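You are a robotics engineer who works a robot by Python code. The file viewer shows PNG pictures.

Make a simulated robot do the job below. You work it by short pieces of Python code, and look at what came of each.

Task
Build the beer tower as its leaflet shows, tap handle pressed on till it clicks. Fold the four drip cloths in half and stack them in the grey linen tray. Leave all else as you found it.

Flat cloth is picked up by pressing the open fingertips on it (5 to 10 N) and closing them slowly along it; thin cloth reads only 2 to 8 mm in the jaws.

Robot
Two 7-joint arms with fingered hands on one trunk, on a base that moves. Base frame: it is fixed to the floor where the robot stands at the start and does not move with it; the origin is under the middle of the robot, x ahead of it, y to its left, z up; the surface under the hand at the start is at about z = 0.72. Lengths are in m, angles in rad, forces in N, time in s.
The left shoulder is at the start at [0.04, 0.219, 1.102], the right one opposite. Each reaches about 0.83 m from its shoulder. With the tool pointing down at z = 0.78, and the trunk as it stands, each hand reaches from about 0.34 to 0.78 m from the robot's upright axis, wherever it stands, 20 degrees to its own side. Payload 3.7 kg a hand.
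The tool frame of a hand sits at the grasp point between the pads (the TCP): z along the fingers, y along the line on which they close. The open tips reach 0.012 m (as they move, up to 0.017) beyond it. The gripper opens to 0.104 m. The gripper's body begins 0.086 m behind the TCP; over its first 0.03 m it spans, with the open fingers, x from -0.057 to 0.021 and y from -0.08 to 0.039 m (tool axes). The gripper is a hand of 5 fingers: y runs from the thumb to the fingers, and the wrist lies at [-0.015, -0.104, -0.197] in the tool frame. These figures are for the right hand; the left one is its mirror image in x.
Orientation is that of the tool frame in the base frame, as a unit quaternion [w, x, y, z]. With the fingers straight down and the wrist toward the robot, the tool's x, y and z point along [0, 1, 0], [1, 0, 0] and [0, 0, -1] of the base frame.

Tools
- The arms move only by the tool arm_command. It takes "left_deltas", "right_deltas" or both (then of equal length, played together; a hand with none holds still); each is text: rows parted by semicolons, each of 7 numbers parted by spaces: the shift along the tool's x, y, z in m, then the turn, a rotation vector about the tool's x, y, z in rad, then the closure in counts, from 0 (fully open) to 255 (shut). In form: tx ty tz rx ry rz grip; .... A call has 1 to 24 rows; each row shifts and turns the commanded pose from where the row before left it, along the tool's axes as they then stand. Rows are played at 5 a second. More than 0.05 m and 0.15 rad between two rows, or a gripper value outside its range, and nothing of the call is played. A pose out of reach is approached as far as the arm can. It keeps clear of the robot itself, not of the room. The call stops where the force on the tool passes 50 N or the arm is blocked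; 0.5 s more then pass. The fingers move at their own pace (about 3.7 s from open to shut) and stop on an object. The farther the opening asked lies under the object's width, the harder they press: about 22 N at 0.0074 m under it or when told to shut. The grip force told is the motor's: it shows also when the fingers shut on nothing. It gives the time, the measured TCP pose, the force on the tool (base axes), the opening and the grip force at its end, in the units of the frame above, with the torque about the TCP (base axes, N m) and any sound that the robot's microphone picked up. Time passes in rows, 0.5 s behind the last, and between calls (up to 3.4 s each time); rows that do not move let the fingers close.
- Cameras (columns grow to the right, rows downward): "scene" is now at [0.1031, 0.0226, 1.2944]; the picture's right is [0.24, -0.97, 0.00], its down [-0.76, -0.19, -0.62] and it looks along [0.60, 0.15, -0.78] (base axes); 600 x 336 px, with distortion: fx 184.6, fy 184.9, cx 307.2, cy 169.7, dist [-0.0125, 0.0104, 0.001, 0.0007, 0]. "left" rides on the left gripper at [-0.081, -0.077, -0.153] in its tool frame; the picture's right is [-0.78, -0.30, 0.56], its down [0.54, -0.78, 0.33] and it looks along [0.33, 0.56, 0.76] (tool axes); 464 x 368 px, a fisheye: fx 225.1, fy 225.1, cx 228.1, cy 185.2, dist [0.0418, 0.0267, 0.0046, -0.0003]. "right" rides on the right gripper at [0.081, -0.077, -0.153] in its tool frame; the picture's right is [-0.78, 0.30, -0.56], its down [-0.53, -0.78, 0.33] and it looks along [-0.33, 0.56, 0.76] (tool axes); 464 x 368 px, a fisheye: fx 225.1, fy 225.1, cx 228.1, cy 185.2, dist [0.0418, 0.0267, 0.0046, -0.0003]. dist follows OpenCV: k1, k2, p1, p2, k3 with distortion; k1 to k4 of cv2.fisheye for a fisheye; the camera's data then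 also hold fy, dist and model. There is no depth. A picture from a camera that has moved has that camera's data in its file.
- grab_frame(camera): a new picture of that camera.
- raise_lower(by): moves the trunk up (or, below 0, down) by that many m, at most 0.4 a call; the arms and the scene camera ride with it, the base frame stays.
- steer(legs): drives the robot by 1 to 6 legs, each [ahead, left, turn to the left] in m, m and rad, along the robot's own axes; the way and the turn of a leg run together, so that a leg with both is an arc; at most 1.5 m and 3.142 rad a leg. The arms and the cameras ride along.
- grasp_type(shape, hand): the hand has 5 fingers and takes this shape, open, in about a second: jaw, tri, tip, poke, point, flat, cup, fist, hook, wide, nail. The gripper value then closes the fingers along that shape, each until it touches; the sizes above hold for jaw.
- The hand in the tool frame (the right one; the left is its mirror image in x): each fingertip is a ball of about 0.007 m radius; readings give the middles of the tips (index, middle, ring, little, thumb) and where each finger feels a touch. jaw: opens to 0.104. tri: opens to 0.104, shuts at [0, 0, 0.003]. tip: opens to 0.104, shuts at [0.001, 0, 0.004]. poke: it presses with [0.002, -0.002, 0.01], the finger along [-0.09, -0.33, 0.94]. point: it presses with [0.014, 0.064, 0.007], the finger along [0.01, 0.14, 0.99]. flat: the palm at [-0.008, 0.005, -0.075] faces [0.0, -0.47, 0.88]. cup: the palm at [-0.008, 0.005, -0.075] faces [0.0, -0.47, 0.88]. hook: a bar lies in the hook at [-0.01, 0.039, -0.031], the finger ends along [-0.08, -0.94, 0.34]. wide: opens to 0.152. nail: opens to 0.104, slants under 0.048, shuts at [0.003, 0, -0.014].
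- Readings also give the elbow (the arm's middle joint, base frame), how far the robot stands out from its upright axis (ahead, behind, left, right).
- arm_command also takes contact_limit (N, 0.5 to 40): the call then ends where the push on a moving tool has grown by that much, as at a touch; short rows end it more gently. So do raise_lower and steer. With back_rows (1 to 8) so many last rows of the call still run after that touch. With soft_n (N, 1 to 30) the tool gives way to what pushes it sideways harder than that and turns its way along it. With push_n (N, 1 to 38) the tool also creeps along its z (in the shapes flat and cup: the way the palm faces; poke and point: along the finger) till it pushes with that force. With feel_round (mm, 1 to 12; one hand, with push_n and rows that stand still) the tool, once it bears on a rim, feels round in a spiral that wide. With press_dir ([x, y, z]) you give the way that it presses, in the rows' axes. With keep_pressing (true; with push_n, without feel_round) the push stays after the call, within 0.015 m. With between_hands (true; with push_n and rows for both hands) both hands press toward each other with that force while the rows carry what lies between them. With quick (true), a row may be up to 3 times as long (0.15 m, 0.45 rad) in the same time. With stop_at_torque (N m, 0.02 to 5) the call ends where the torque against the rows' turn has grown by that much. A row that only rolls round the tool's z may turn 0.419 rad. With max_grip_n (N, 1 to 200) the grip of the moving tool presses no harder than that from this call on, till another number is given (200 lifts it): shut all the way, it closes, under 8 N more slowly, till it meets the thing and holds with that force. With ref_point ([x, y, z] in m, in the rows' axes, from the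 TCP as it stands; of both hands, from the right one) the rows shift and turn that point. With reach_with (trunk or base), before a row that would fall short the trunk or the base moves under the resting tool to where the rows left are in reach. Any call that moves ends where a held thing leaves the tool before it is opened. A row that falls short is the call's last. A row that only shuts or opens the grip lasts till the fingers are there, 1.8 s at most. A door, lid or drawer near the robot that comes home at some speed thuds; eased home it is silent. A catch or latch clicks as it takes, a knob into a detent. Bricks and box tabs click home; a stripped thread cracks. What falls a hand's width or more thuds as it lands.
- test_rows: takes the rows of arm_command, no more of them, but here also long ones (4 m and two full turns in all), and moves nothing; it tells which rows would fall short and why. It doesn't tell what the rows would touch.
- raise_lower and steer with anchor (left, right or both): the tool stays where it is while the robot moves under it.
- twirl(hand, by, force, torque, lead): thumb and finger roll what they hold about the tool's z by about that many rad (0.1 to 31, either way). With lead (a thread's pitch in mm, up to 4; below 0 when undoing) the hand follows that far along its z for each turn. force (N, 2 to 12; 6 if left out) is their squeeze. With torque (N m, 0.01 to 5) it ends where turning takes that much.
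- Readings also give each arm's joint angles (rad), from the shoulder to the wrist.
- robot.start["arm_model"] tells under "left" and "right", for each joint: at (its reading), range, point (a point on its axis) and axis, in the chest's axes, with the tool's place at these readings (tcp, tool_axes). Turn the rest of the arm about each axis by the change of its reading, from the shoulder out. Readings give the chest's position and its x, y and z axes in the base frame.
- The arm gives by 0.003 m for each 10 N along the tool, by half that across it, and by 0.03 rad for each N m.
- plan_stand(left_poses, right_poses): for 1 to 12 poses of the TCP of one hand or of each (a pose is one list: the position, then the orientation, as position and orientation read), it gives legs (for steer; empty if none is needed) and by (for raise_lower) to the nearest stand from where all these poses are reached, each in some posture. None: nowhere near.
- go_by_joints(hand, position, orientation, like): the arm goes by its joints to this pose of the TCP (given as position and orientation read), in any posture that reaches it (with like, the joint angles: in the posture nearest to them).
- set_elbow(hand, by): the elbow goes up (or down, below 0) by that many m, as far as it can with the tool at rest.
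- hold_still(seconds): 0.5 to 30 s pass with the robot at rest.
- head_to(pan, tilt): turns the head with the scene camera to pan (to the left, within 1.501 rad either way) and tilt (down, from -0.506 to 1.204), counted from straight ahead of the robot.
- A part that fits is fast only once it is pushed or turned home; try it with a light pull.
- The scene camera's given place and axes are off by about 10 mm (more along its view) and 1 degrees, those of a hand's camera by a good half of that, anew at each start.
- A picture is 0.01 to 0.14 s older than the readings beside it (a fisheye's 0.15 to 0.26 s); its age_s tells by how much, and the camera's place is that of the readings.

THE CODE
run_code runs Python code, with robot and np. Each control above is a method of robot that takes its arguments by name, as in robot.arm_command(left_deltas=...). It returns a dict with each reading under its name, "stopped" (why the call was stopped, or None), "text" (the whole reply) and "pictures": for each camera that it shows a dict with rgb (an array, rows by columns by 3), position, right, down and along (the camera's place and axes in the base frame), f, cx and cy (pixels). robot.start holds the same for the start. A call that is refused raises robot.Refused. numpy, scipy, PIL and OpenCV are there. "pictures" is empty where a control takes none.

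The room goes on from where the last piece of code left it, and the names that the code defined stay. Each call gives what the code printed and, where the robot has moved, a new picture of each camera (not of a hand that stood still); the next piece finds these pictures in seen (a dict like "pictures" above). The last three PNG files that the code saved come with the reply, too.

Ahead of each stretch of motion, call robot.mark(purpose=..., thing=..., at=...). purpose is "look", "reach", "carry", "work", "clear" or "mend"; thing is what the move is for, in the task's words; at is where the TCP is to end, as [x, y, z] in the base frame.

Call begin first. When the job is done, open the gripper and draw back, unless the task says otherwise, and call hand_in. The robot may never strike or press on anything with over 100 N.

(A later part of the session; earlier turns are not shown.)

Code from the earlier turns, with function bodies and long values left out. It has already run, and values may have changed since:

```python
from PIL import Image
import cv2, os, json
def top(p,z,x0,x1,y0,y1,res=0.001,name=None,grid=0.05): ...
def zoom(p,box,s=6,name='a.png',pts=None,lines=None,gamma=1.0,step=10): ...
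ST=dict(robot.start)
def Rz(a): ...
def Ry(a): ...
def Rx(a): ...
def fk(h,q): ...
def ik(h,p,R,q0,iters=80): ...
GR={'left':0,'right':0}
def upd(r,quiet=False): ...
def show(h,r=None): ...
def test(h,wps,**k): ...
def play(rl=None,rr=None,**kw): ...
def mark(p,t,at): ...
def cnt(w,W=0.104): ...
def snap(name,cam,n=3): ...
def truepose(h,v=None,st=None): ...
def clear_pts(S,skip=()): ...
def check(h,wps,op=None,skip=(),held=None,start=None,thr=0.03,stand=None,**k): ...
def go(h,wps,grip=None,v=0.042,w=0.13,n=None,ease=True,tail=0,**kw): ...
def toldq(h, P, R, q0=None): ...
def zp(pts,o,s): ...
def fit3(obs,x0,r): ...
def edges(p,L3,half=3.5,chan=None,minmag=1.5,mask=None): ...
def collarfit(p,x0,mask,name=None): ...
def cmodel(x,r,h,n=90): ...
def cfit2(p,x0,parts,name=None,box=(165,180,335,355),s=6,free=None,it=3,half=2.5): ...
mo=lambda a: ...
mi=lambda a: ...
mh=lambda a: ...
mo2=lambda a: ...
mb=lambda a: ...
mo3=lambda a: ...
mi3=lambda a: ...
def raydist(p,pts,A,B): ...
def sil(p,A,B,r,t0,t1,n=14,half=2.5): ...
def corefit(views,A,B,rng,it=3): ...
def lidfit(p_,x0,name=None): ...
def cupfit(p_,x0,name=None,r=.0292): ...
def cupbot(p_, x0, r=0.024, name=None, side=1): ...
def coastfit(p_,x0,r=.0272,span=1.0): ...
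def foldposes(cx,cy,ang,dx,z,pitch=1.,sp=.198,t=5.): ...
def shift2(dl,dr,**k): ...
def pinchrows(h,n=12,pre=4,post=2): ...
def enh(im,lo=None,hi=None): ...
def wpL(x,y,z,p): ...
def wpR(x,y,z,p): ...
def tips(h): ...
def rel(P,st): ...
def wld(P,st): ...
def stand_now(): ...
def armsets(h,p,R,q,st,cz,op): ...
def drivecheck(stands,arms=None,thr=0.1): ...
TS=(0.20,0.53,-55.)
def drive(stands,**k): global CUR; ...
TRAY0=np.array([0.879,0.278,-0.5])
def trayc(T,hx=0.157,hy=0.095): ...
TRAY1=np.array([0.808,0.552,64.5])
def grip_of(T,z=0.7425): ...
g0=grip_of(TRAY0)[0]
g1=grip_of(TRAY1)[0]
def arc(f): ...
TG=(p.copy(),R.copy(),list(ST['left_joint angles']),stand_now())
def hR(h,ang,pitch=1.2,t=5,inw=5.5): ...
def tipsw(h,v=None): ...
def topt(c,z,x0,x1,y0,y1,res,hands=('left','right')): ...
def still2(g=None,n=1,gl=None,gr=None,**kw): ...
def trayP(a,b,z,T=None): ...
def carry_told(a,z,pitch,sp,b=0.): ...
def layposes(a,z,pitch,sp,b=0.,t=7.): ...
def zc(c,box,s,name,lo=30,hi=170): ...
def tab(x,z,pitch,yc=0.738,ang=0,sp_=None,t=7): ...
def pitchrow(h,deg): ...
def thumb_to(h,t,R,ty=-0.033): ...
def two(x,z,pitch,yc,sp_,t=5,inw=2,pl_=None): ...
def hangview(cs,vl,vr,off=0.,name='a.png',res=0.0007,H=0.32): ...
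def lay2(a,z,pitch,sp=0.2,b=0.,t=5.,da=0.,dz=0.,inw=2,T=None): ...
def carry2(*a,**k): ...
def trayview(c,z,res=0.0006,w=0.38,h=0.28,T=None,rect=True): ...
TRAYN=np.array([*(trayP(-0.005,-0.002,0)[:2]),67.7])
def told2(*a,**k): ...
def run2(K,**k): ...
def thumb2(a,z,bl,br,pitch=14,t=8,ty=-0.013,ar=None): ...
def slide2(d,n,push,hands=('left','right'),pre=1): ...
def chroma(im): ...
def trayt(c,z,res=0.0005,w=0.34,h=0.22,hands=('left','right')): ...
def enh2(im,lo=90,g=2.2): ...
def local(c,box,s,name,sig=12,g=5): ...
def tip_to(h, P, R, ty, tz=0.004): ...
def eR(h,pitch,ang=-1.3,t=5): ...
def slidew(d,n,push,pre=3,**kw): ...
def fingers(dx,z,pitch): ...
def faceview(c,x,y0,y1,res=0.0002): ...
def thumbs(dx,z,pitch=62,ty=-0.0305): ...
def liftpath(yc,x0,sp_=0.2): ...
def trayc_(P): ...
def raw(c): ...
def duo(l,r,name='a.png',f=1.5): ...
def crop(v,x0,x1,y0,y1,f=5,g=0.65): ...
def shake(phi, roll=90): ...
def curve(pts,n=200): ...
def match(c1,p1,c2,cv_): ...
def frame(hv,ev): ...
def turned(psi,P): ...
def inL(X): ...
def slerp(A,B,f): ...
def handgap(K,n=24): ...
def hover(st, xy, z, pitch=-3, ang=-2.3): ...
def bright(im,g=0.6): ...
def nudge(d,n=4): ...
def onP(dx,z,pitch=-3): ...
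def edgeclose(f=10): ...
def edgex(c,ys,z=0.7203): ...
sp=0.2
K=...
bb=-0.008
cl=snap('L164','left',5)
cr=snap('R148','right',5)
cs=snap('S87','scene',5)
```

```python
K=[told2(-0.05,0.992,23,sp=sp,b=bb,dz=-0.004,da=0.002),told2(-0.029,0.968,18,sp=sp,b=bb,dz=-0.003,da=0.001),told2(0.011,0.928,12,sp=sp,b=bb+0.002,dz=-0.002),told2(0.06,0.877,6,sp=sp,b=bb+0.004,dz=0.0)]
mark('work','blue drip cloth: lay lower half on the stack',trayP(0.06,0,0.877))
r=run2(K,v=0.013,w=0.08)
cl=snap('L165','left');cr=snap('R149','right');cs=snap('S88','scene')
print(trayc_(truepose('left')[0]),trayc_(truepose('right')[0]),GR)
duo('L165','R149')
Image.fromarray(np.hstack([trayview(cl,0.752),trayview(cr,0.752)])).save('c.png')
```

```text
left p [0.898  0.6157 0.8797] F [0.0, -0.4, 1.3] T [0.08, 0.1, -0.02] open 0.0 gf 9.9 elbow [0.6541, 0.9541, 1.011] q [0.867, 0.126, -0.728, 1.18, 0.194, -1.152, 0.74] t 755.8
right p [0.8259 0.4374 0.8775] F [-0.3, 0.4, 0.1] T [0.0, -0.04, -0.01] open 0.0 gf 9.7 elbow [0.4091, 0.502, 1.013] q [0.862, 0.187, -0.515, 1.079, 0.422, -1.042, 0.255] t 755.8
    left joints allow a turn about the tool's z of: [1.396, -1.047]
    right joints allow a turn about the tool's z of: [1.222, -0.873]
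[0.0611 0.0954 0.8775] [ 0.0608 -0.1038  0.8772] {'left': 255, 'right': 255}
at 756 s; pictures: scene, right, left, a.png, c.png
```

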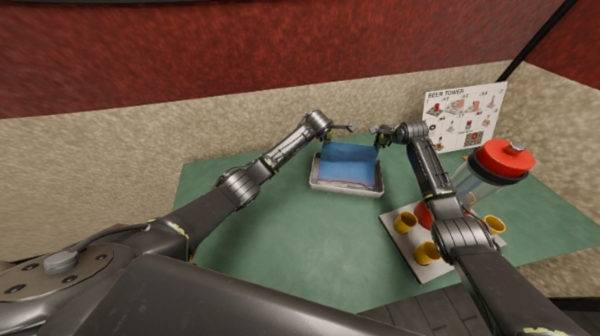

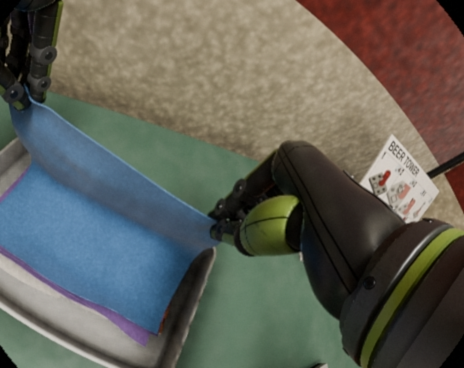

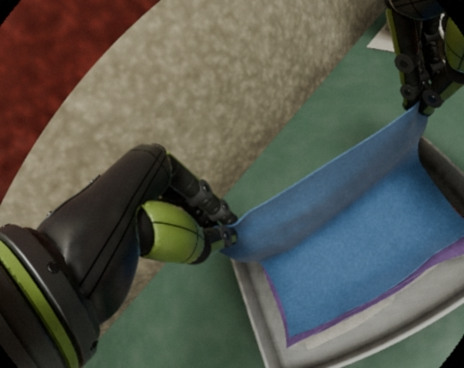

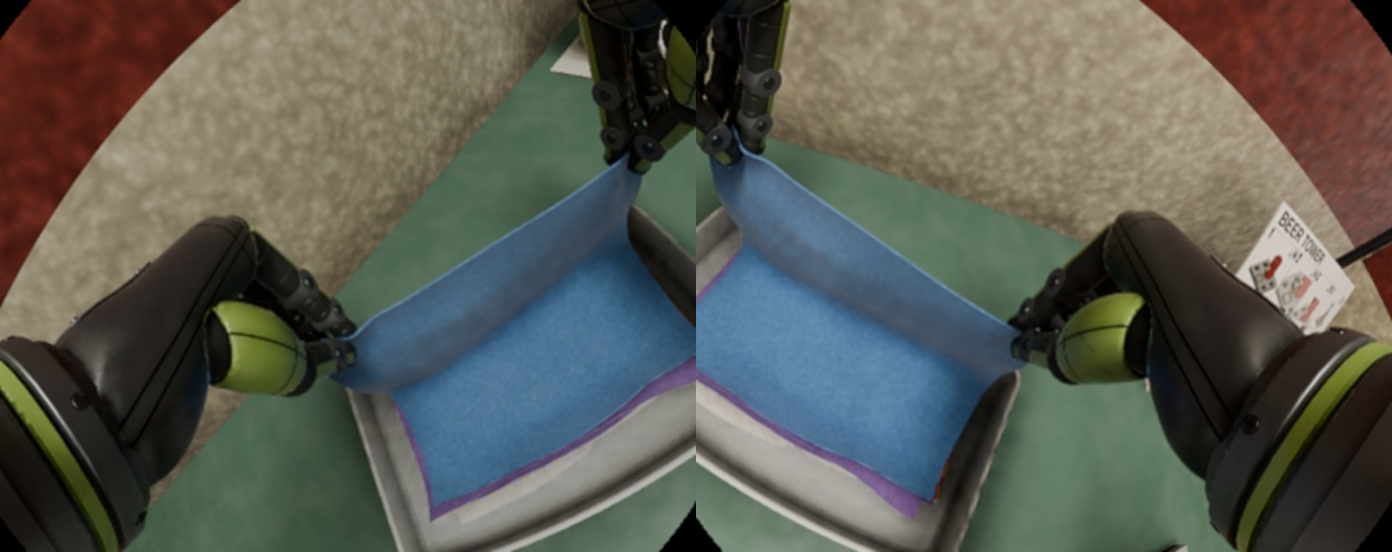

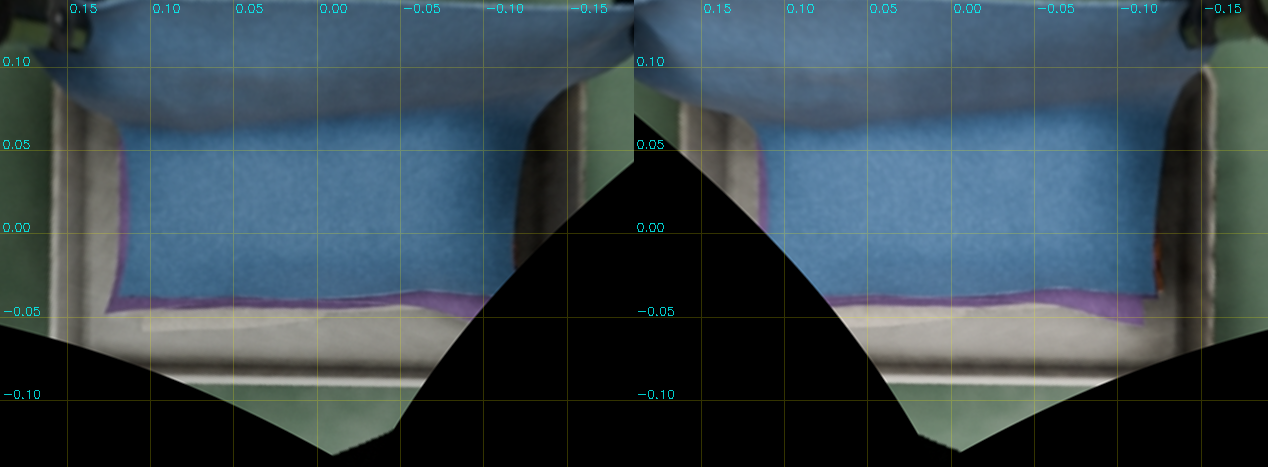

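```python
K=[told2(0.052,0.853,7,sp=sp,b=-0.003,dz=0.001),told2(0.028,0.828,11,sp=sp,b=-0.003,dz=0.001,da=0.001),told2(0.006,0.804,16,sp=sp,b=-0.003,dz=0.002,da=0.002),told2(-0.009,0.783,21,sp=sp,b=-0.003,dz=0.002,da=0.003)]
mark('work','blue drip cloth: fold upper half over',trayP(-0.008,0,0.783))
r=run2(K,v=0.013,w=0.08)
cl=snap('L166','left');cr=snap('R150','right');cs=snap('S89','scene')
print(trayc_(truepose('left')[0]),trayc_(truepose('right')[0]),GR)
duo('L166','R150')
Image.fromarray(np.hstack([trayview(cl,0.755),trayview(cr,0.755)])).save('c.png')
```

```text
left p [0.8316 0.6429 0.786 ] F [0.4, 0.1, 1.4] T [0.06, 0.19, -0.1] open 0.0 gf 9.6 elbow [0.5848, 1.017, 0.9349] q [0.492, 0.202, -0.824, 1.407, -0.319, -0.911, 1.086] t 759.2
right p [0.7641 0.4638 0.7857] F [-0.3, 0.6, 0.0] T [-0.04, -0.02, -0.05] open 0.0 gf 9.7 elbow [0.3031, 0.5289, 0.9319] q [0.426, 0.274, -0.497, 1.367, 0.148, -0.639, 0.415] t 759.2
    left joints allow a turn about the tool's z of: [1.047, -1.047]
    right joints allow a turn about the tool's z of: [0.698, -0.524]
[-0.0094  0.0969  0.7832] [-0.0063 -0.1029  0.7856] {'left': 255, 'right': 255}
at 759 s; pictures: scene, right, left, a.png, c.png
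```

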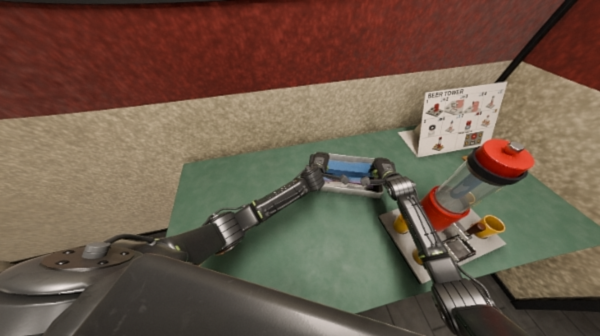

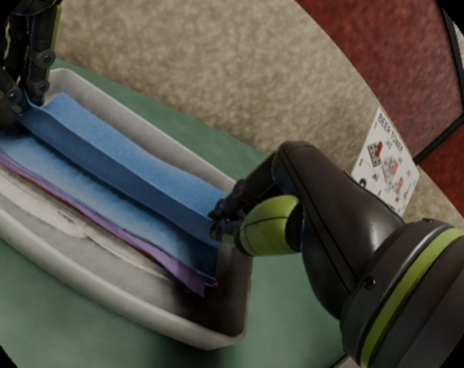

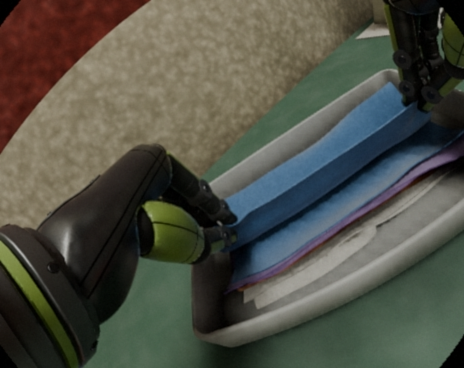

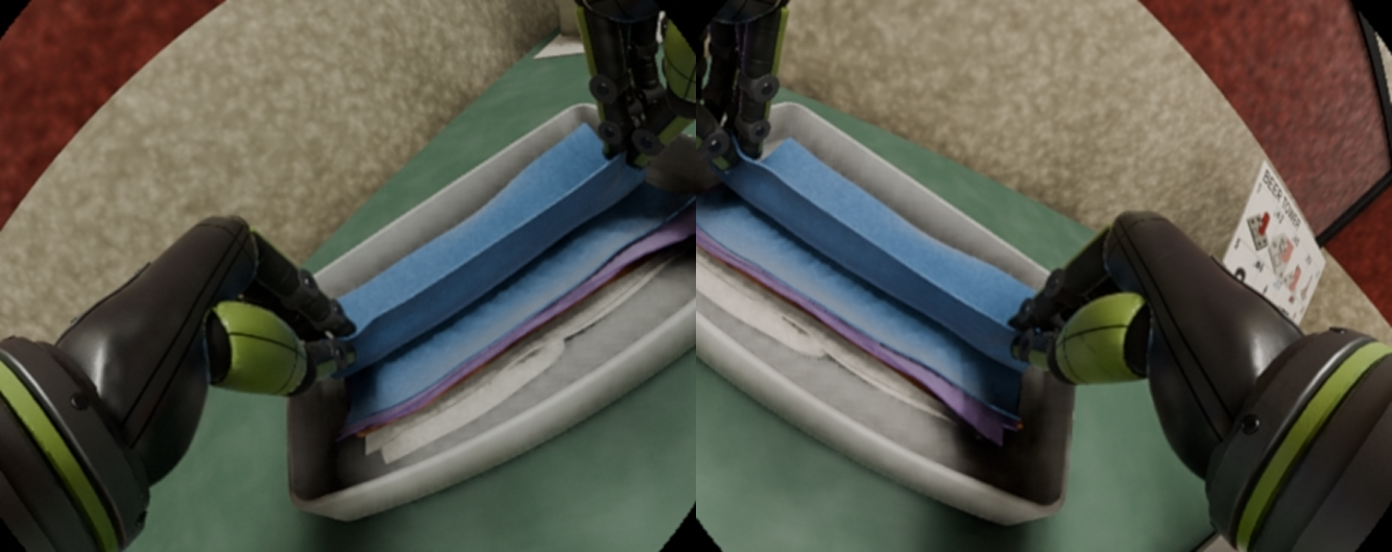

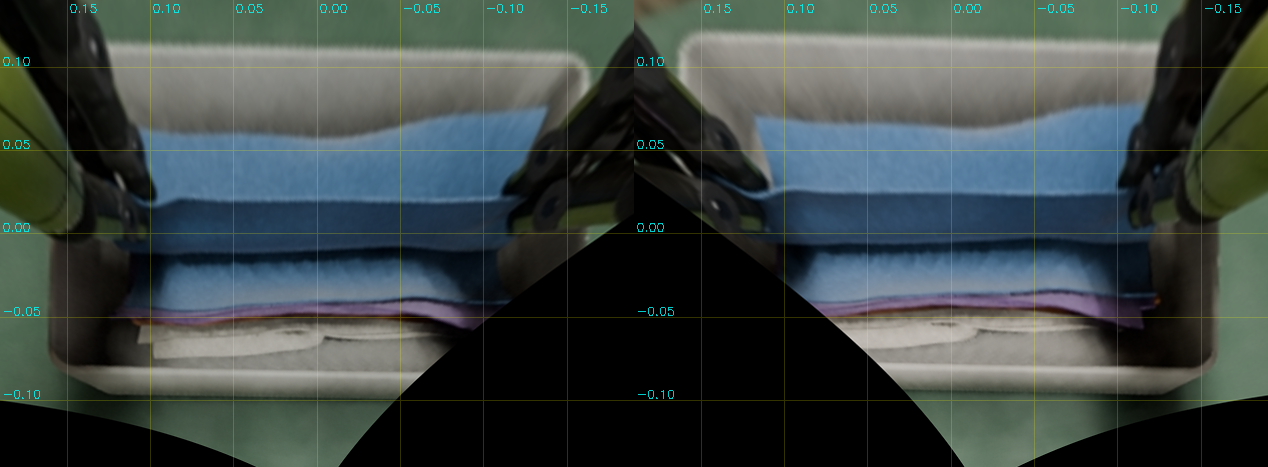

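```python
mark('clear','blue drip cloth',trayP(-0.021,-0.115,0.81))
r=play(None,['0 0 0 0 0 0 %d'%cnt(0.028)]*2);
r=go('right',[told2(-0.016,0.792,21,sp=sp+0.014,b=-0.003,dz=0.003,da=0.003)['right'],told2(-0.024,0.81,21,sp=sp+0.028,b=-0.003,dz=0.003,da=0.003)['right']],v=0.009)
cl=snap('L167','left');cr=snap('R151','right')
duo('L167','R151')
```

```text
right p [0.7441 0.4561 0.8128] F [-0.6, -0.2, -0.2] T [0.0, -0.08, 0.0] open 0.029 gf 0.0 elbow [0.283, 0.5152, 0.933] q [0.394, 0.342, -0.478, 1.511, 0.195, -0.728, 0.414] t 761.9
    right joints allow a turn about the tool's z of: [0.873, -2.269]
at 762 s; pictures: scene, right, a.png
```

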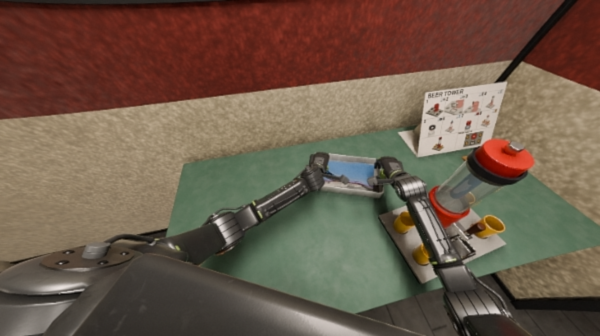

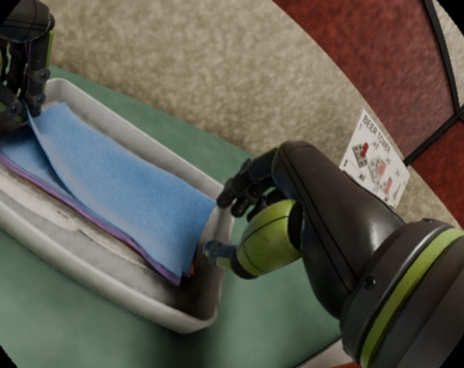

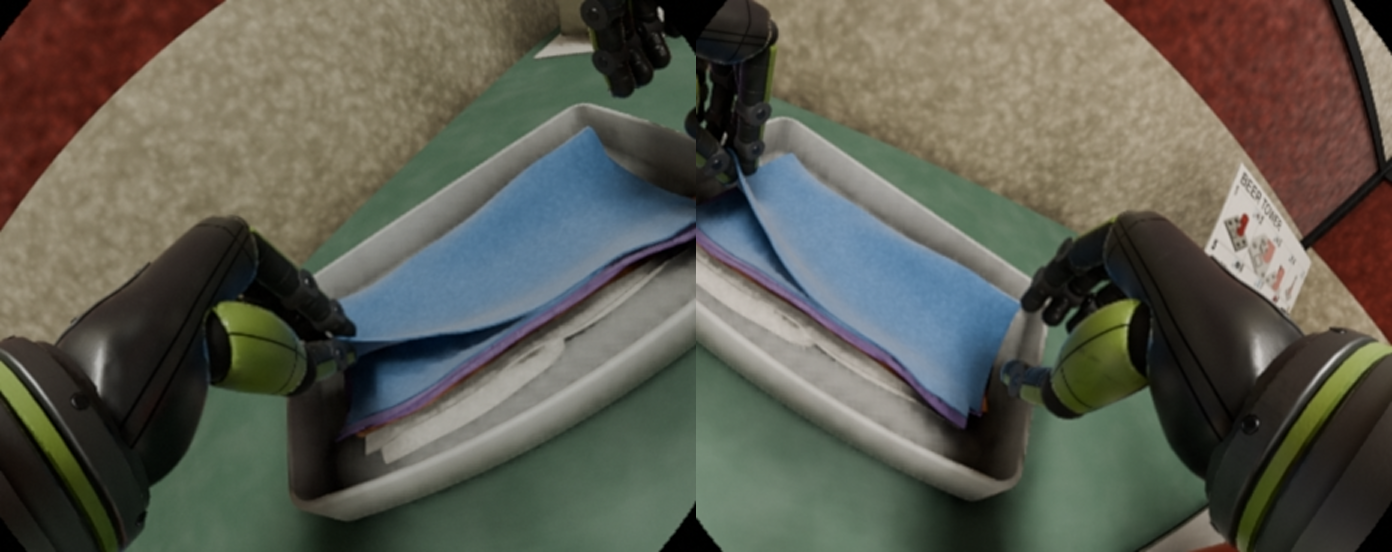

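```python
mark('clear','blue drip cloth',trayP(-0.024,0.108,0.812))
r=play(['0 0 0 0 0 0 %d'%cnt(0.028)]*2,None);
r=go('left',[told2(-0.016,0.792,21,sp=sp+0.012,b=-0.003)['left'],told2(-0.024,0.812,21,sp=sp+0.024,b=-0.003)['left']],v=0.009)
cl=snap('L168','left',5);cr=snap('R152','right',5)
duo('L168','R152')
Image.fromarray(np.hstack([trayview(cl,0.752),trayview(cr,0.752)])).save('c.png')
```

```text
left p [0.8231 0.6606 0.8148] F [0.9, 0.5, 1.0] T [0.03, 0.17, -0.13] open 0.028 gf 0.1 elbow [0.591, 1.0392, 0.936] q [0.48, 0.272, -0.826, 1.573, -0.26, -1.014, 1.051] t 764.9
    left joints allow a turn about the tool's z of: [1.047, -1.047]
at 765 s; pictures: scene, left, a.png, c.png
```

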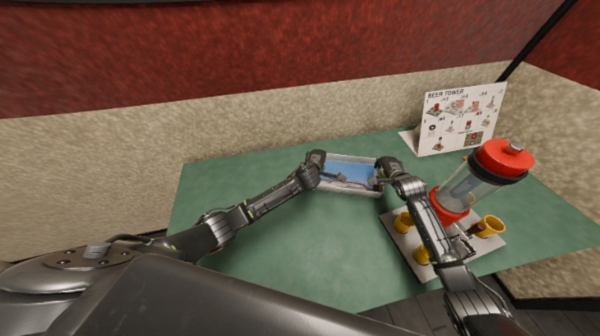

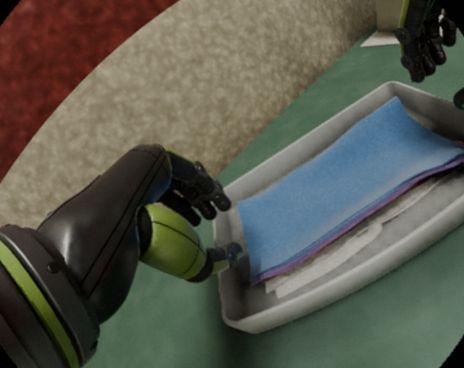

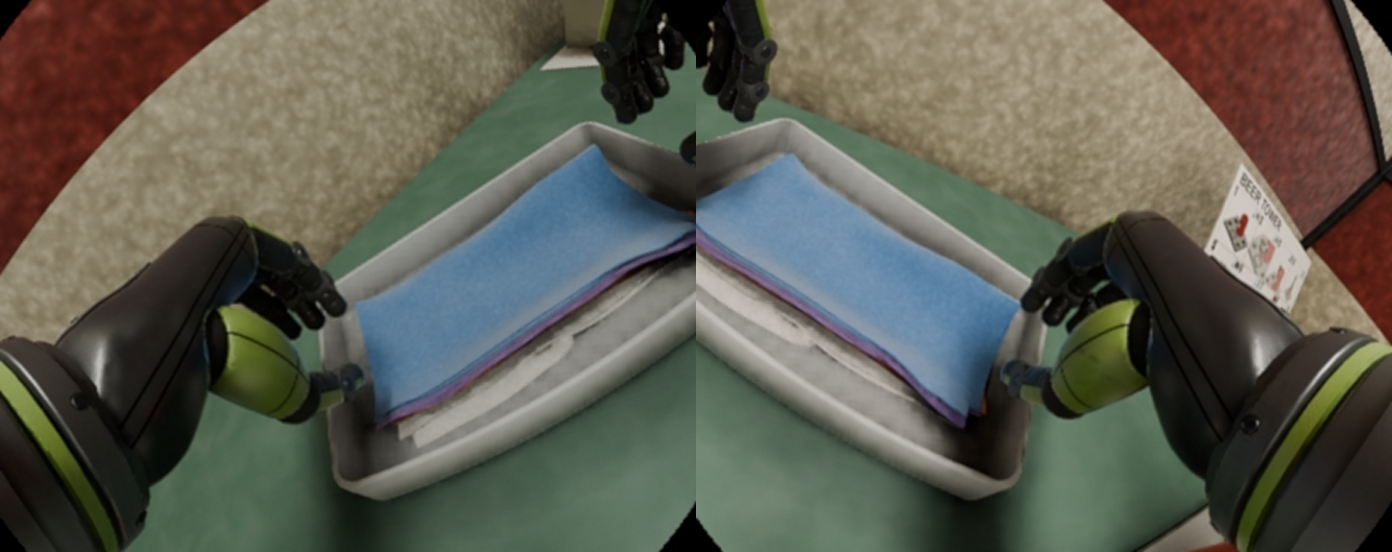

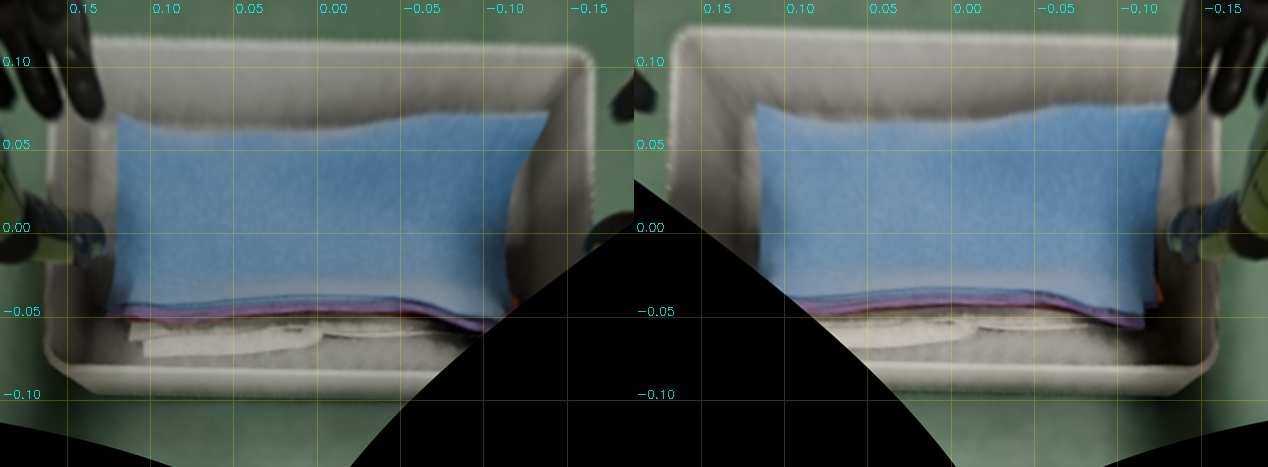

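```python
print(TS,TRAY0,TRAY1,TRAYN,g0,g1)
print([ (np.round(x,3) if not isinstance(x,str) else x) for x in TG])
s0=stand_now()
Pr=wld([0.41,-0.14,0.86],s0);Rr=Rz(s0[2])@Ry(-25)@hR('right',0,0,5,2)
gp,gR=grip_of(TRAYN)
Pl=trayP(-0.075,0.07,0.815)
KK=[{'left':toldq('left',Pl,gR),'right':toldq('right',Pr,Rr)}]
print(handgap(KK,12).T[:2])
A={'right':check('right',[KK[0]['right']],thr=0.09),'left':check('left',[KK[0]['left']],thr=0.09)}
def anchorcheck(stands,A,thr=0.12):
    s0=stand_now();cz=ST['chest position'][2];pr,Rr_,qr=A['right'];pr=rel(pr,s0);Rr_=Rz(-s0[2])@Rr_;pl,Rl,ql=A['left']
    SS=np.array([s0]+list(stands));best={};ds=[]
    for i in range(len(SS)-1):
        for f in np.linspace(0,1,14):
            st=SS[i]*(1-f)+SS[i+1]*f;Rb=Rz(st[2]);cp=np.array([st[0],st[1],cz])
            ql,e=ik('left',Rb.T@(pl-cp),Rb.T@Rl,ql,30);pts=fk('left',ql)[2];ds.append((round(float(np.linalg.norm(pts[5]-pts[1])),2),round(float(e),3)))
            sets={'left':armsets('left',pl,Rl,ql,st,cz,0.04),'right':armsets('right',wld(pr,st),Rb@Rr_,qr,st,cz,0.04)}
            for h in sets:
                for part,S_ in sets[h].items():
                    for n,c in clear_pts(S_,()).items():
                        if c<best.get((h,part,n),(9,))[0]: best[(h,part,n)]=(round(float(c),3),round(float(i+f),2))
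    print({'-'.join(k):v for k,v in best.items() if v[0]<thr});print(ds[::3],ds[-1],ql.round(2));return ql
for via in [[(-0.005,0.69,-40)],[(0.0,0.78,-45)],[(0.04,0.80,-35),(0.03,0.62,-50)]]:
    print(via);ql=anchorcheck(via+[TS],A)
```

```text
(0.2, 0.53, -55.0) [ 0.879  0.278 -0.5  ] [ 0.808  0.552 64.5  ] [ 0.8076  0.555  67.7   ] [0.8738 0.37   0.7425] [0.7224 0.5862 0.7425]
[array([0.719, 0.58 , 0.744]), array([[ 0.436,  0.898,  0.051],
       [ 0.9  , -0.435, -0.036],
       [-0.01 ,  0.062, -0.998]]), array([-0.913,  0.878,  0.213,  2.068,  0.028, -0.744,  1.229]), array([  0.2  ,   0.53 , -54.603])]
[[0.037 0.032 0.025 0.022 0.025 0.033 0.046 0.061 0.053 0.048 0.046 0.046 0.047]
 [0.093 0.087 0.081 0.077 0.079 0.086 0.097 0.111 0.127 0.144 0.162 0.176 0.183]]
right n 11 ik err 0.0 q [-0.19  0.39 -0.45  2.29 -0.28 -0.98  0.67] elbow [0.127 0.581 0.908] {'hand-tube': (0.077, 0), 'hand-table': (0.073, 0), 'hand-cupD': (0.071, 10), 'arm-tube': (0.077, 0), 'arm-cupD': (0.089, 0), 'arm-cupC': (0.08, 0)}
left n 5 ik err 0.0 q [ 0.6   0.15 -0.88  1.56 -0.03 -1.42  0.97] elbow [0.601 0.986 0.95 ] {'hand-table': (0.073, 0)}
[(-0.005, 0.69, -40)]
{'left-hand-table': (0.084, 2.0), 'right-hand-tube': (0.081, 0.31), 'right-hand-base': (0.077, 0.31), 'right-hand-table': (0.117, 2.0), 'right-hand-tap0': (0.105, 0.46), 'right-hand-tap1': (0.098, 0.54), 'right-hand-tap2': (0.086, 0.54), 'right-hand-tap3': (0.089, 0.54), 'right-hand-handle': (0.076, 0.54), 'right-hand-cupD': (0.045, 0.23), 'right-hand-cupB': (0.102, 1.92), 'right-hand-cupC': (0.023, 0.46)}
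[(0.47, 0.0), (0.47, 0.0), (0.48, 0.0), (0.5, 0.0), (0.53, 0.0), (0.53, 0.0), (0.47, 0.0), (0.42, 0.0), (0.37, 0.0), (0.34, 0.0)] (0.34, 0.0) [ 0.36  1.87 -1.55  2.11 -0.39 -0.63  2.43]
[(0.0, 0.78, -45)]
{'left-hand-table': (0.084, 2.0), 'right-hand-tube': (0.103, 0.23), 'right-hand-base': (0.099, 0.23), 'right-hand-table': (0.117, 2.0), 'right-hand-handle': (0.112, 0.46), 'right-hand-cupD': (0.05, 0.23), 'right-hand-cupB': (0.102, 1.92), 'right-hand-cupC': (0.043, 0.46)}
[(0.47, 0.0), (0.47, 0.0), (0.49, 0.0), (0.51, 0.0), (0.54, 0.0), (0.53, 0.0), (0.47, 0.0), (0.41, 0.0), (0.37, 0.0), (0.34, 0.0)] (0.34, 0.0) [ 0.32  1.87 -1.51  2.11 -0.4  -0.64  2.45]
[(0.04, 0.8, -35), (0.03, 0.62, -50)]
{'left-hand-table': (0.084, 3.0), 'right-hand-tube': (0.109, 0.38), 'right-hand-base': (0.105, 0.31), 'right-hand-table': (0.117, 3.0), 'right-hand-cupD': (0.052, 0.31), 'right-hand-cupB': (0.104, 3.0), 'right-hand-cupC': (0.043, 0.62)}
[(0.47, 0.0), (0.48, 0.0), (0.5, 0.0), (0.52, 0.0), (0.55, 0.0), (0.55, 0.0), (0.53, 0.0), (0.51, 0.0), (0.49, 0.0), (0.48, 0.0), (0.46, 0.0), (0.42, 0.0), (0.39, 0.0), (0.35, 0.0)] (0.34, 0.0) [ 0.55  1.88 -1.69  2.11 -0.34 -0.61  2.33]
at 765 s; pictures: none, as the robot has not moved
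```

```python
Pr=wld([0.42,-0.12,0.885],s0);Rr=Rz(s0[2])@Ry(-25)@hR('right',0,0,5,2)
Pl=trayP(-0.08,0.075,0.80)
KK=[{'left':toldq('left',trayP(-0.05,0.10,0.815),slerp(truepose('left')[1],gR,0.5)),'right':toldq('right',(truepose('right')[0]+Pr)/2+[0,0,0.02],Rr)},{'left':toldq('left',Pl,gR),'right':toldq('right',Pr,Rr)}]
print(handgap(KK,12).T[:2])
A={h:check(h,[k[h] for k in KK],thr=0.09) for h in ('right','left')}
for via in [[(0.0,0.79,-42)],[(0.02,0.81,-36),(0.03,0.62,-51)]]:
    print(via);ql=anchorcheck(via+[TS],A)
for h in A: test(h,[k[h] for k in KK])
```

```text
[[0.037 0.032 0.025 0.02  0.021 0.027 0.036 0.049 0.047 0.037 0.027 0.017 0.014]
 [0.093 0.088 0.081 0.076 0.076 0.08  0.088 0.1   0.115 0.132 0.151 0.166 0.174]]
right n 11 ik err 0.0 q [-0.08  0.35 -0.51  2.31 -0.28 -1.11  0.66] elbow [0.16  0.577 0.902] {'hand-tube': (0.077, 0), 'hand-table': (0.073, 0), 'arm-tube': (0.077, 0), 'arm-cupD': (0.089, 0), 'arm-cupC': (0.08, 0)}
left n 5 ik err 0.0 q [ 0.56  0.16 -0.88  1.56 -0.05 -1.39  0.98] elbow [0.596 0.994 0.944] {'hand-table': (0.067, 5)}
[(0.0, 0.79, -42)]
{'left-hand-table': (0.069, 2.0), 'right-hand-tube': (0.11, 0.31), 'right-hand-base': (0.112, 0.31), 'right-hand-handle': (0.117, 1.46), 'right-hand-cupD': (0.076, 0.31), 'right-hand-cupB': (0.098, 1.85), 'right-hand-cupC': (0.066, 0.54)}
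[(0.47, 0.0), (0.48, 0.0), (0.5, 0.0), (0.52, 0.0), (0.56, 0.0), (0.55, 0.0), (0.48, 0.0), (0.42, 0.0), (0.37, 0.0), (0.34, 0.0)] (0.34, 0.0) [ 0.21  1.84 -1.47  2.08 -0.48 -0.67  2.54]
[(0.02, 0.81, -36), (0.03, 0.62, -51)]
{'left-hand-table': (0.069, 3.0), 'right-hand-tube': (0.119, 0.38), 'right-hand-cupD': (0.078, 0.31), 'right-hand-cupB': (0.098, 3.0), 'right-hand-cupC': (0.07, 0.69)}
[(0.47, 0.0), (0.48, 0.0), (0.51, 0.0), (0.54, 0.0), (0.57, 0.0), (0.57, 0.0), (0.54, 0.0), (0.52, 0.0), (0.5, 0.0), (0.48, 0.0), (0.46, 0.0), (0.42, 0.0), (0.39, 0.0), (0.36, 0.0)] (0.34, 0.0) [ 0.52  1.84 -1.71  2.08 -0.42 -0.63  2.42]
7 every row is in reach
right fingertips at the last pose, as now bent (base frame): [[0.619, 0.572, 0.891], [0.612, 0.557, 0.89], [0.605, 0.542, 0.892], [0.595, 0.529, 0.903], [0.58, 0.584, 0.873]]
5 every row is in reach
left fingertips at the last pose, as now bent (base frame): [[0.776, 0.636, 0.799], [0.783, 0.651, 0.799], [0.79, 0.667, 0.803], [0.797, 0.68, 0.815], [0.739, 0.658, 0.798]]
at 765 s; pictures: scene
```

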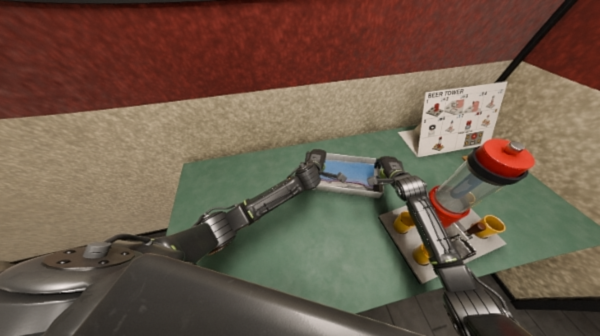

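```python
Pl=trayP(-0.05,0.105,0.812)
KK=[{'left':toldq('left',trayP(-0.035,0.115,0.815),slerp(truepose('left')[1],gR,0.5)),'right':toldq('right',(truepose('right')[0]+Pr)/2+[0,0,0.02],Rr)},{'left':toldq('left',Pl,gR),'right':toldq('right',Pr,Rr)}]
print(handgap(KK,12).T[:2])
A={h:check(h,[k[h] for k in KK],thr=0.06) for h in ('right','left')}
VIA=[(0.01,0.79,-41)]
ql=anchorcheck(VIA+[TS],A)
mark('reach','linen tray: to slide it back to its place',grip_of(TRAYN)[0])
r=run2(KK,gl=cnt(0.04),gr=0,v=0.024,w=0.09)
drive(VIA+[TS],anchor='left');upd(robot.hold_still(seconds=0.5))
show('left');show('right')
cl=snap('L169','left',4);cs=snap('S90','scene',4)
print(trayc_(truepose('left')[0]))
Image.fromarray(np.hstack([trayview(cl,0.762),trayview(cs,0.762)])).save('c.png')
```

```text
[[0.037 0.034 0.03  0.03  0.035 0.043 0.055 0.071 0.068 0.063 0.057 0.054 0.054]
 [0.093 0.089 0.086 0.086 0.09  0.097 0.108 0.122 0.139 0.157 0.176 0.191 0.199]]
right n 11 ik err 0.0 q [-0.08  0.35 -0.51  2.31 -0.28 -1.11  0.66] elbow [0.16  0.577 0.902] {}
left n 5 ik err 0.0 q [ 0.62  0.22 -0.84  1.53  0.04 -1.35  0.93] elbow [0.616 1.005 0.956] {}
{'left-hand-table': (0.08, 0.0), 'right-hand-tube': (0.11, 0.38), 'right-hand-base': (0.111, 0.38), 'right-hand-handle': (0.108, 1.46), 'right-hand-cupD': (0.075, 0.31), 'right-hand-cupB': (0.096, 1.85), 'right-hand-cupC': (0.065, 0.54)}
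[(0.47, 0.0), (0.49, 0.0), (0.51, 0.0), (0.54, 0.0), (0.58, 0.0), (0.57, 0.0), (0.5, 0.0), (0.45, 0.0), (0.4, 0.0), (0.37, 0.0)] (0.37, 0.0) [ 0.49  1.87 -1.64  1.96 -0.44 -0.48  2.46]
left p [0.7988 0.6665 0.8137] F [0.4, -0.1, 1.2] T [0.08, 0.13, -0.03] open 0.0395 gf 0.0 elbow [0.607, 1.0023, 0.952] q [0.592, 0.19, -0.799, 1.525, 0.012, -1.347, 0.88] t 767.5
right p [0.598  0.5749 0.8856] F [-0.7, 0.2, -0.3] T [-0.06, -0.08, -0.06] open 0.1013 gf 0.0 elbow [0.1579, 0.5959, 0.899] q [-0.11, 0.304, -0.466, 2.311, -0.267, -1.091, 0.593] t 767.5
    left joints allow a turn about the tool's z of: [2.269, -1.396]
    right joints allow a turn about the tool's z of: [0.698, -5.411]
[[-0.175 -0.226 -0.228]
 [ 0.321 -0.033 -0.244]]
robot [  0.1206   0.6497 -48.6441] t 777.3 ['cut short: leg 2']
left p [0.8    0.6687 0.8136] F [0.4, -0.2, 1.6] T [0.12, 0.15, -0.03] open 0.0395 gf 0.0 elbow [0.532, 0.9602, 1.0781] q [-0.148, 1.173, -0.131, 1.688, 0.604, -0.805, 0.873] t 777.9
right p [0.3148 0.2626 0.8863] F [-0.4, 0.6, -0.5] T [-0.11, -0.07, -0.09] open 0.1013 gf 0.1 elbow [-0.091, 0.433, 0.899] q [-0.11, 0.304, -0.464, 2.313, -0.264, -1.093, 0.593] t 777.9
[-0.0479  0.1072  0.8155]
at 778 s; pictures: scene, right, left, c.png
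```

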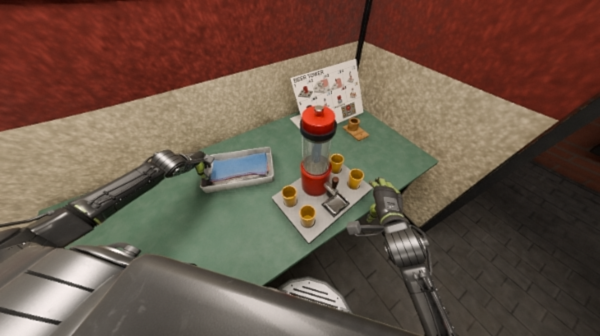

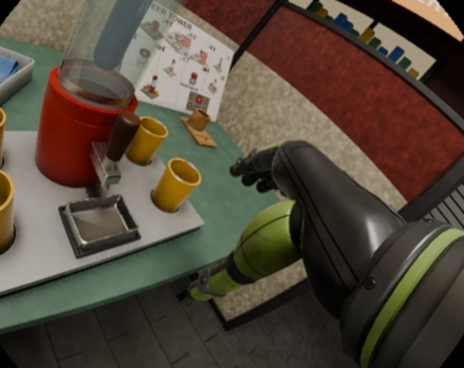

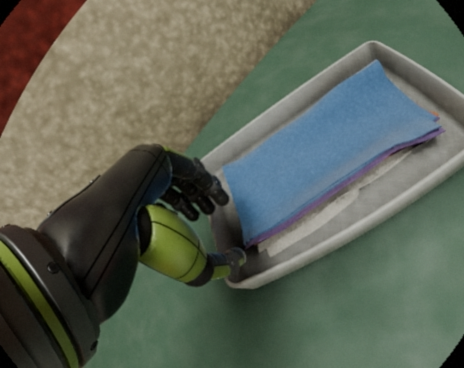

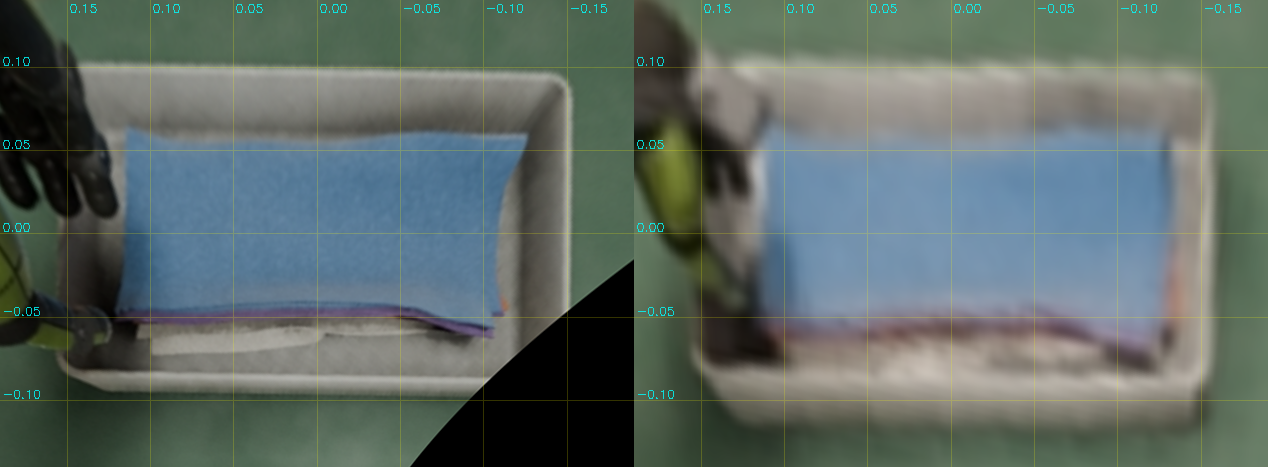

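```python
s0=stand_now()
Pg=trayP(-0.092,-0.006,0.795)
Pn=wld(rel(Pg,TS),s0);Rn=Rz(s0[2]-TS[2])@gR
w=[toldq('left',Pn,Rn)]
print(Pn)
A={'left':check('left',w,thr=0.09)};test('left',w)
drivecheck([TS],A,thr=0.12)
# slide from that posture, at the stand TS
st=(wld(rel(A['left'][0],s0),TS),Rz(TS[2]-s0[2])@A['left'][1],A['left'][2])
W=[grip_of(TRAYN)]+[grip_of(arc(f)) for f in np.linspace(0.85,0,7)]
check('left',W,start=st,stand=(*TS,1.2035),thr=0.12)
```

```text
[0.6315 0.7616 0.795 ]
left n 10 ik err 0.0 q [-0.72  0.39  0.53  2.23  0.32 -1.02  0.5 ] elbow [0.293 0.989 0.976] {'hand-table': (0.06, 10)}
7 every row is in reach
left fingertips at the last pose, as now bent (base frame): [[0.652, 0.741, 0.793], [0.656, 0.758, 0.793], [0.662, 0.774, 0.796], [0.667, 0.788, 0.808], [0.601, 0.763, 0.791]]
{'left-hand-table': (0.061, np.float64(1.0)), 'right-hand-tap2': (0.115, np.float64(0.0)), 'right-hand-tap3': (0.116, np.float64(0.0)), 'right-hand-handle': (0.094, np.float64(0.0)), 'right-hand-cupB': (0.093, np.float64(0.6))}
left n 18 ik err 0.0 q [ 0.49  0.66 -0.03  0.82  1.26 -1.12 -1.24] elbow [0.638 0.623 0.993] {'hand-table': (0.007, 3), 'hand-cupD': (0.103, 3)}
at 778 s; pictures: scene
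```

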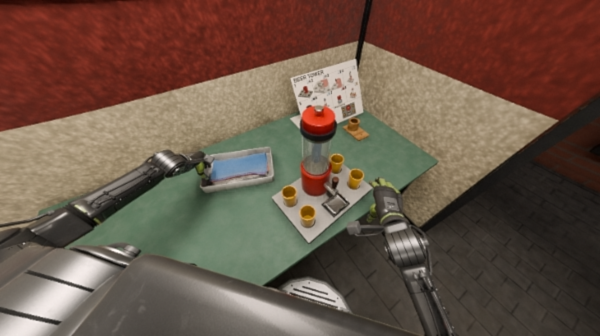

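```python
mark('reach','linen tray: middle of its near wall',grip_of(TRAYN)[0])
r=go('left',w,v=0.035)
drive([TS]);upd(robot.hold_still(seconds=0.6))
show('left');show('right')
cl=snap('L170','left',4);cs=snap('S91','scene',4)
print(trayc_(truepose('left')[0]),[trayc_(t) for t in tipsw('left')])
Image.fromarray(np.hstack([trayview(cl,0.762),trayview(cs,0.762)])).save('c.png')
Image.fromarray(np.hstack([top(cs,0.762,0.3,1.12,0.0,0.85,0.0012)])).save('b.png')
```

```text
left p [0.6272 0.7576 0.7959] F [0.7, -0.1, 1.6] T [0.08, 0.19, -0.04] open 0.0395 gf 0.1 elbow [0.3801, 1.049, 1.071] q [-0.983, 0.815, 0.405, 2.238, 0.173, -0.899, 1.101] t 779.9
    left joints allow a turn about the tool's z of: [0.349, -4.712]
[[ 0.144 -0.012 -0.111]]
robot [  0.2043   0.5343 -55.2331] t 781.7 []
left p [0.7157 0.5803 0.7955] F [0.4, -0.1, 1.9] T [0.11, 0.17, -0.05] open 0.0395 gf 0.0 elbow [0.503, 0.8971, 1.072] q [-0.983, 0.82, 0.401, 2.236, 0.173, -0.899, 1.107] t 782.3
right p [0.3495 0.1241 0.8867] F [-0.3, 0.1, -0.3] T [-0.05, -0.04, -0.04] open 0.1013 gf 0.0 elbow [-0.034, 0.338, 0.8991] q [-0.108, 0.304, -0.466, 2.313, -0.265, -1.093, 0.592] t 782.3
[-0.092  -0.0064  0.7957] [array([-0.0651, -0.012 ,  0.7933]), array([-0.0648,  0.0052,  0.7925]), array([-0.0649,  0.0215,  0.7967]), array([-0.0636,  0.0365,  0.81  ]), array([-0.1199, -0.0063,  0.79  ])]
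at 782 s; pictures: scene, right, left, c.png, b.png
```

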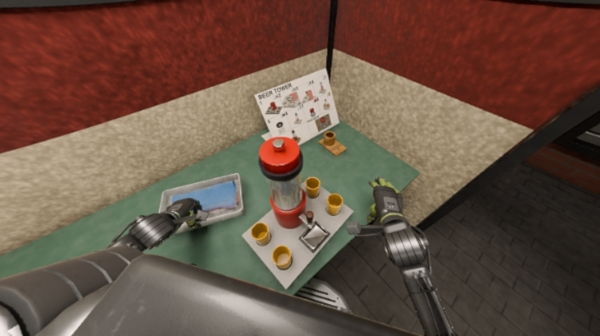

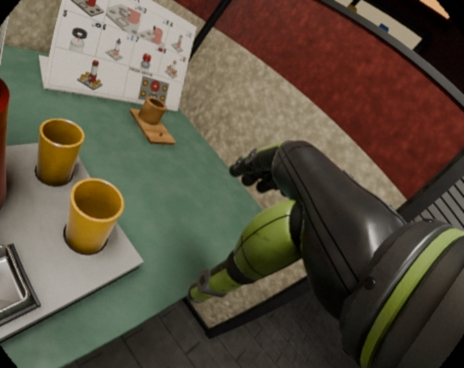

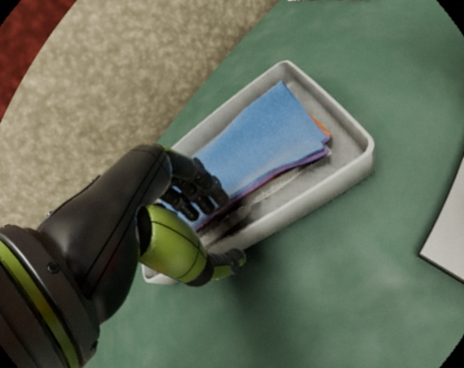

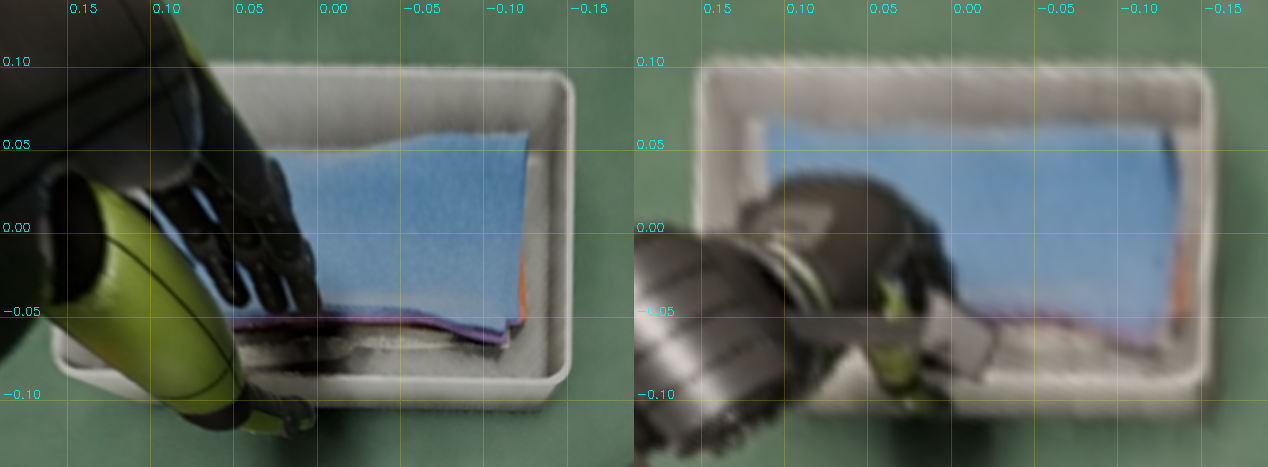

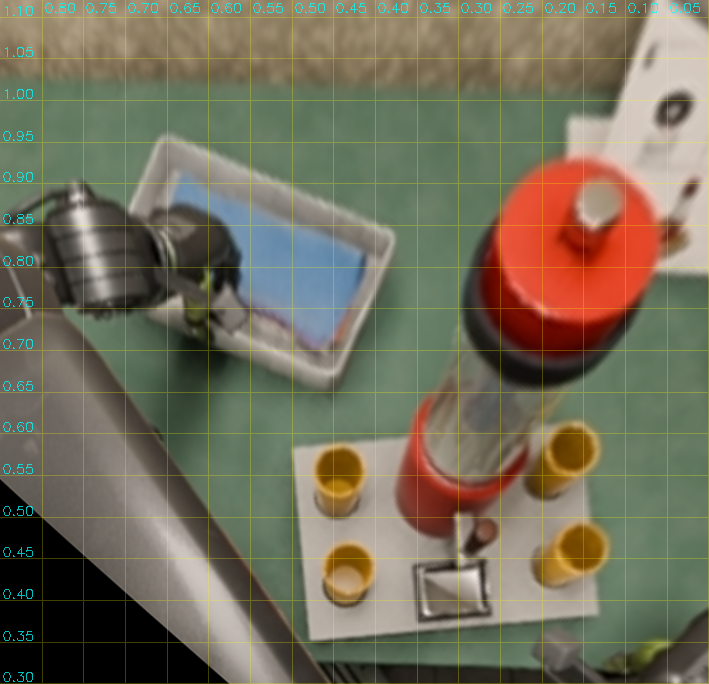

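```python
def arc2(f): return arc(f)+f*(TRAYN-TRAY1)+(1-f)*np.array([0,0.003,-1.0])
im=top(cs,0.7203,0.3,1.15,0.0,0.85,0.001).copy()
for f in np.linspace(1,0,9):
    cc=trayc(arc2(f),0.157,0.093);q=np.array([[(0.85-y)/0.001,(1.15-x)/0.001] for x,y in cc]).astype(np.int32)
    cv2.polylines(im,[q.reshape(-1,1,2)],True,(0,255,255),1,cv2.LINE_AA);print(round(f,2),arc2(f).round(3),cc[:,0].min().round(3),cc[:,0].max().round(3),cc[:,1].min().round(3))
Image.fromarray(im).save('b.png')
zoom(cl,(160,150,340,310),6,'a.png',gamma=0.7)
```

```text
1.0 [ 0.808  0.555 67.7  ] 0.662 0.953 0.374
0.88 [ 0.828  0.521 59.05 ] 0.668 0.989 0.338
0.75 [ 0.845  0.486 50.4  ] 0.674 1.017 0.306
0.62 [ 0.86   0.452 41.75 ] 0.68 1.039 0.278
0.5 [ 0.87   0.418 33.1  ] 0.688 1.053 0.254
0.38 [ 0.878  0.384 24.45 ] 0.696 1.059 0.234
0.25 [ 0.881  0.35  15.8  ] 0.705 1.058 0.218
0.12 [0.882 0.316 7.15 ] 0.715 1.049 0.204
0.0 [ 0.879  0.281 -1.5  ] 0.72 1.038 0.184
at 782 s; pictures: b.png, a.png
```

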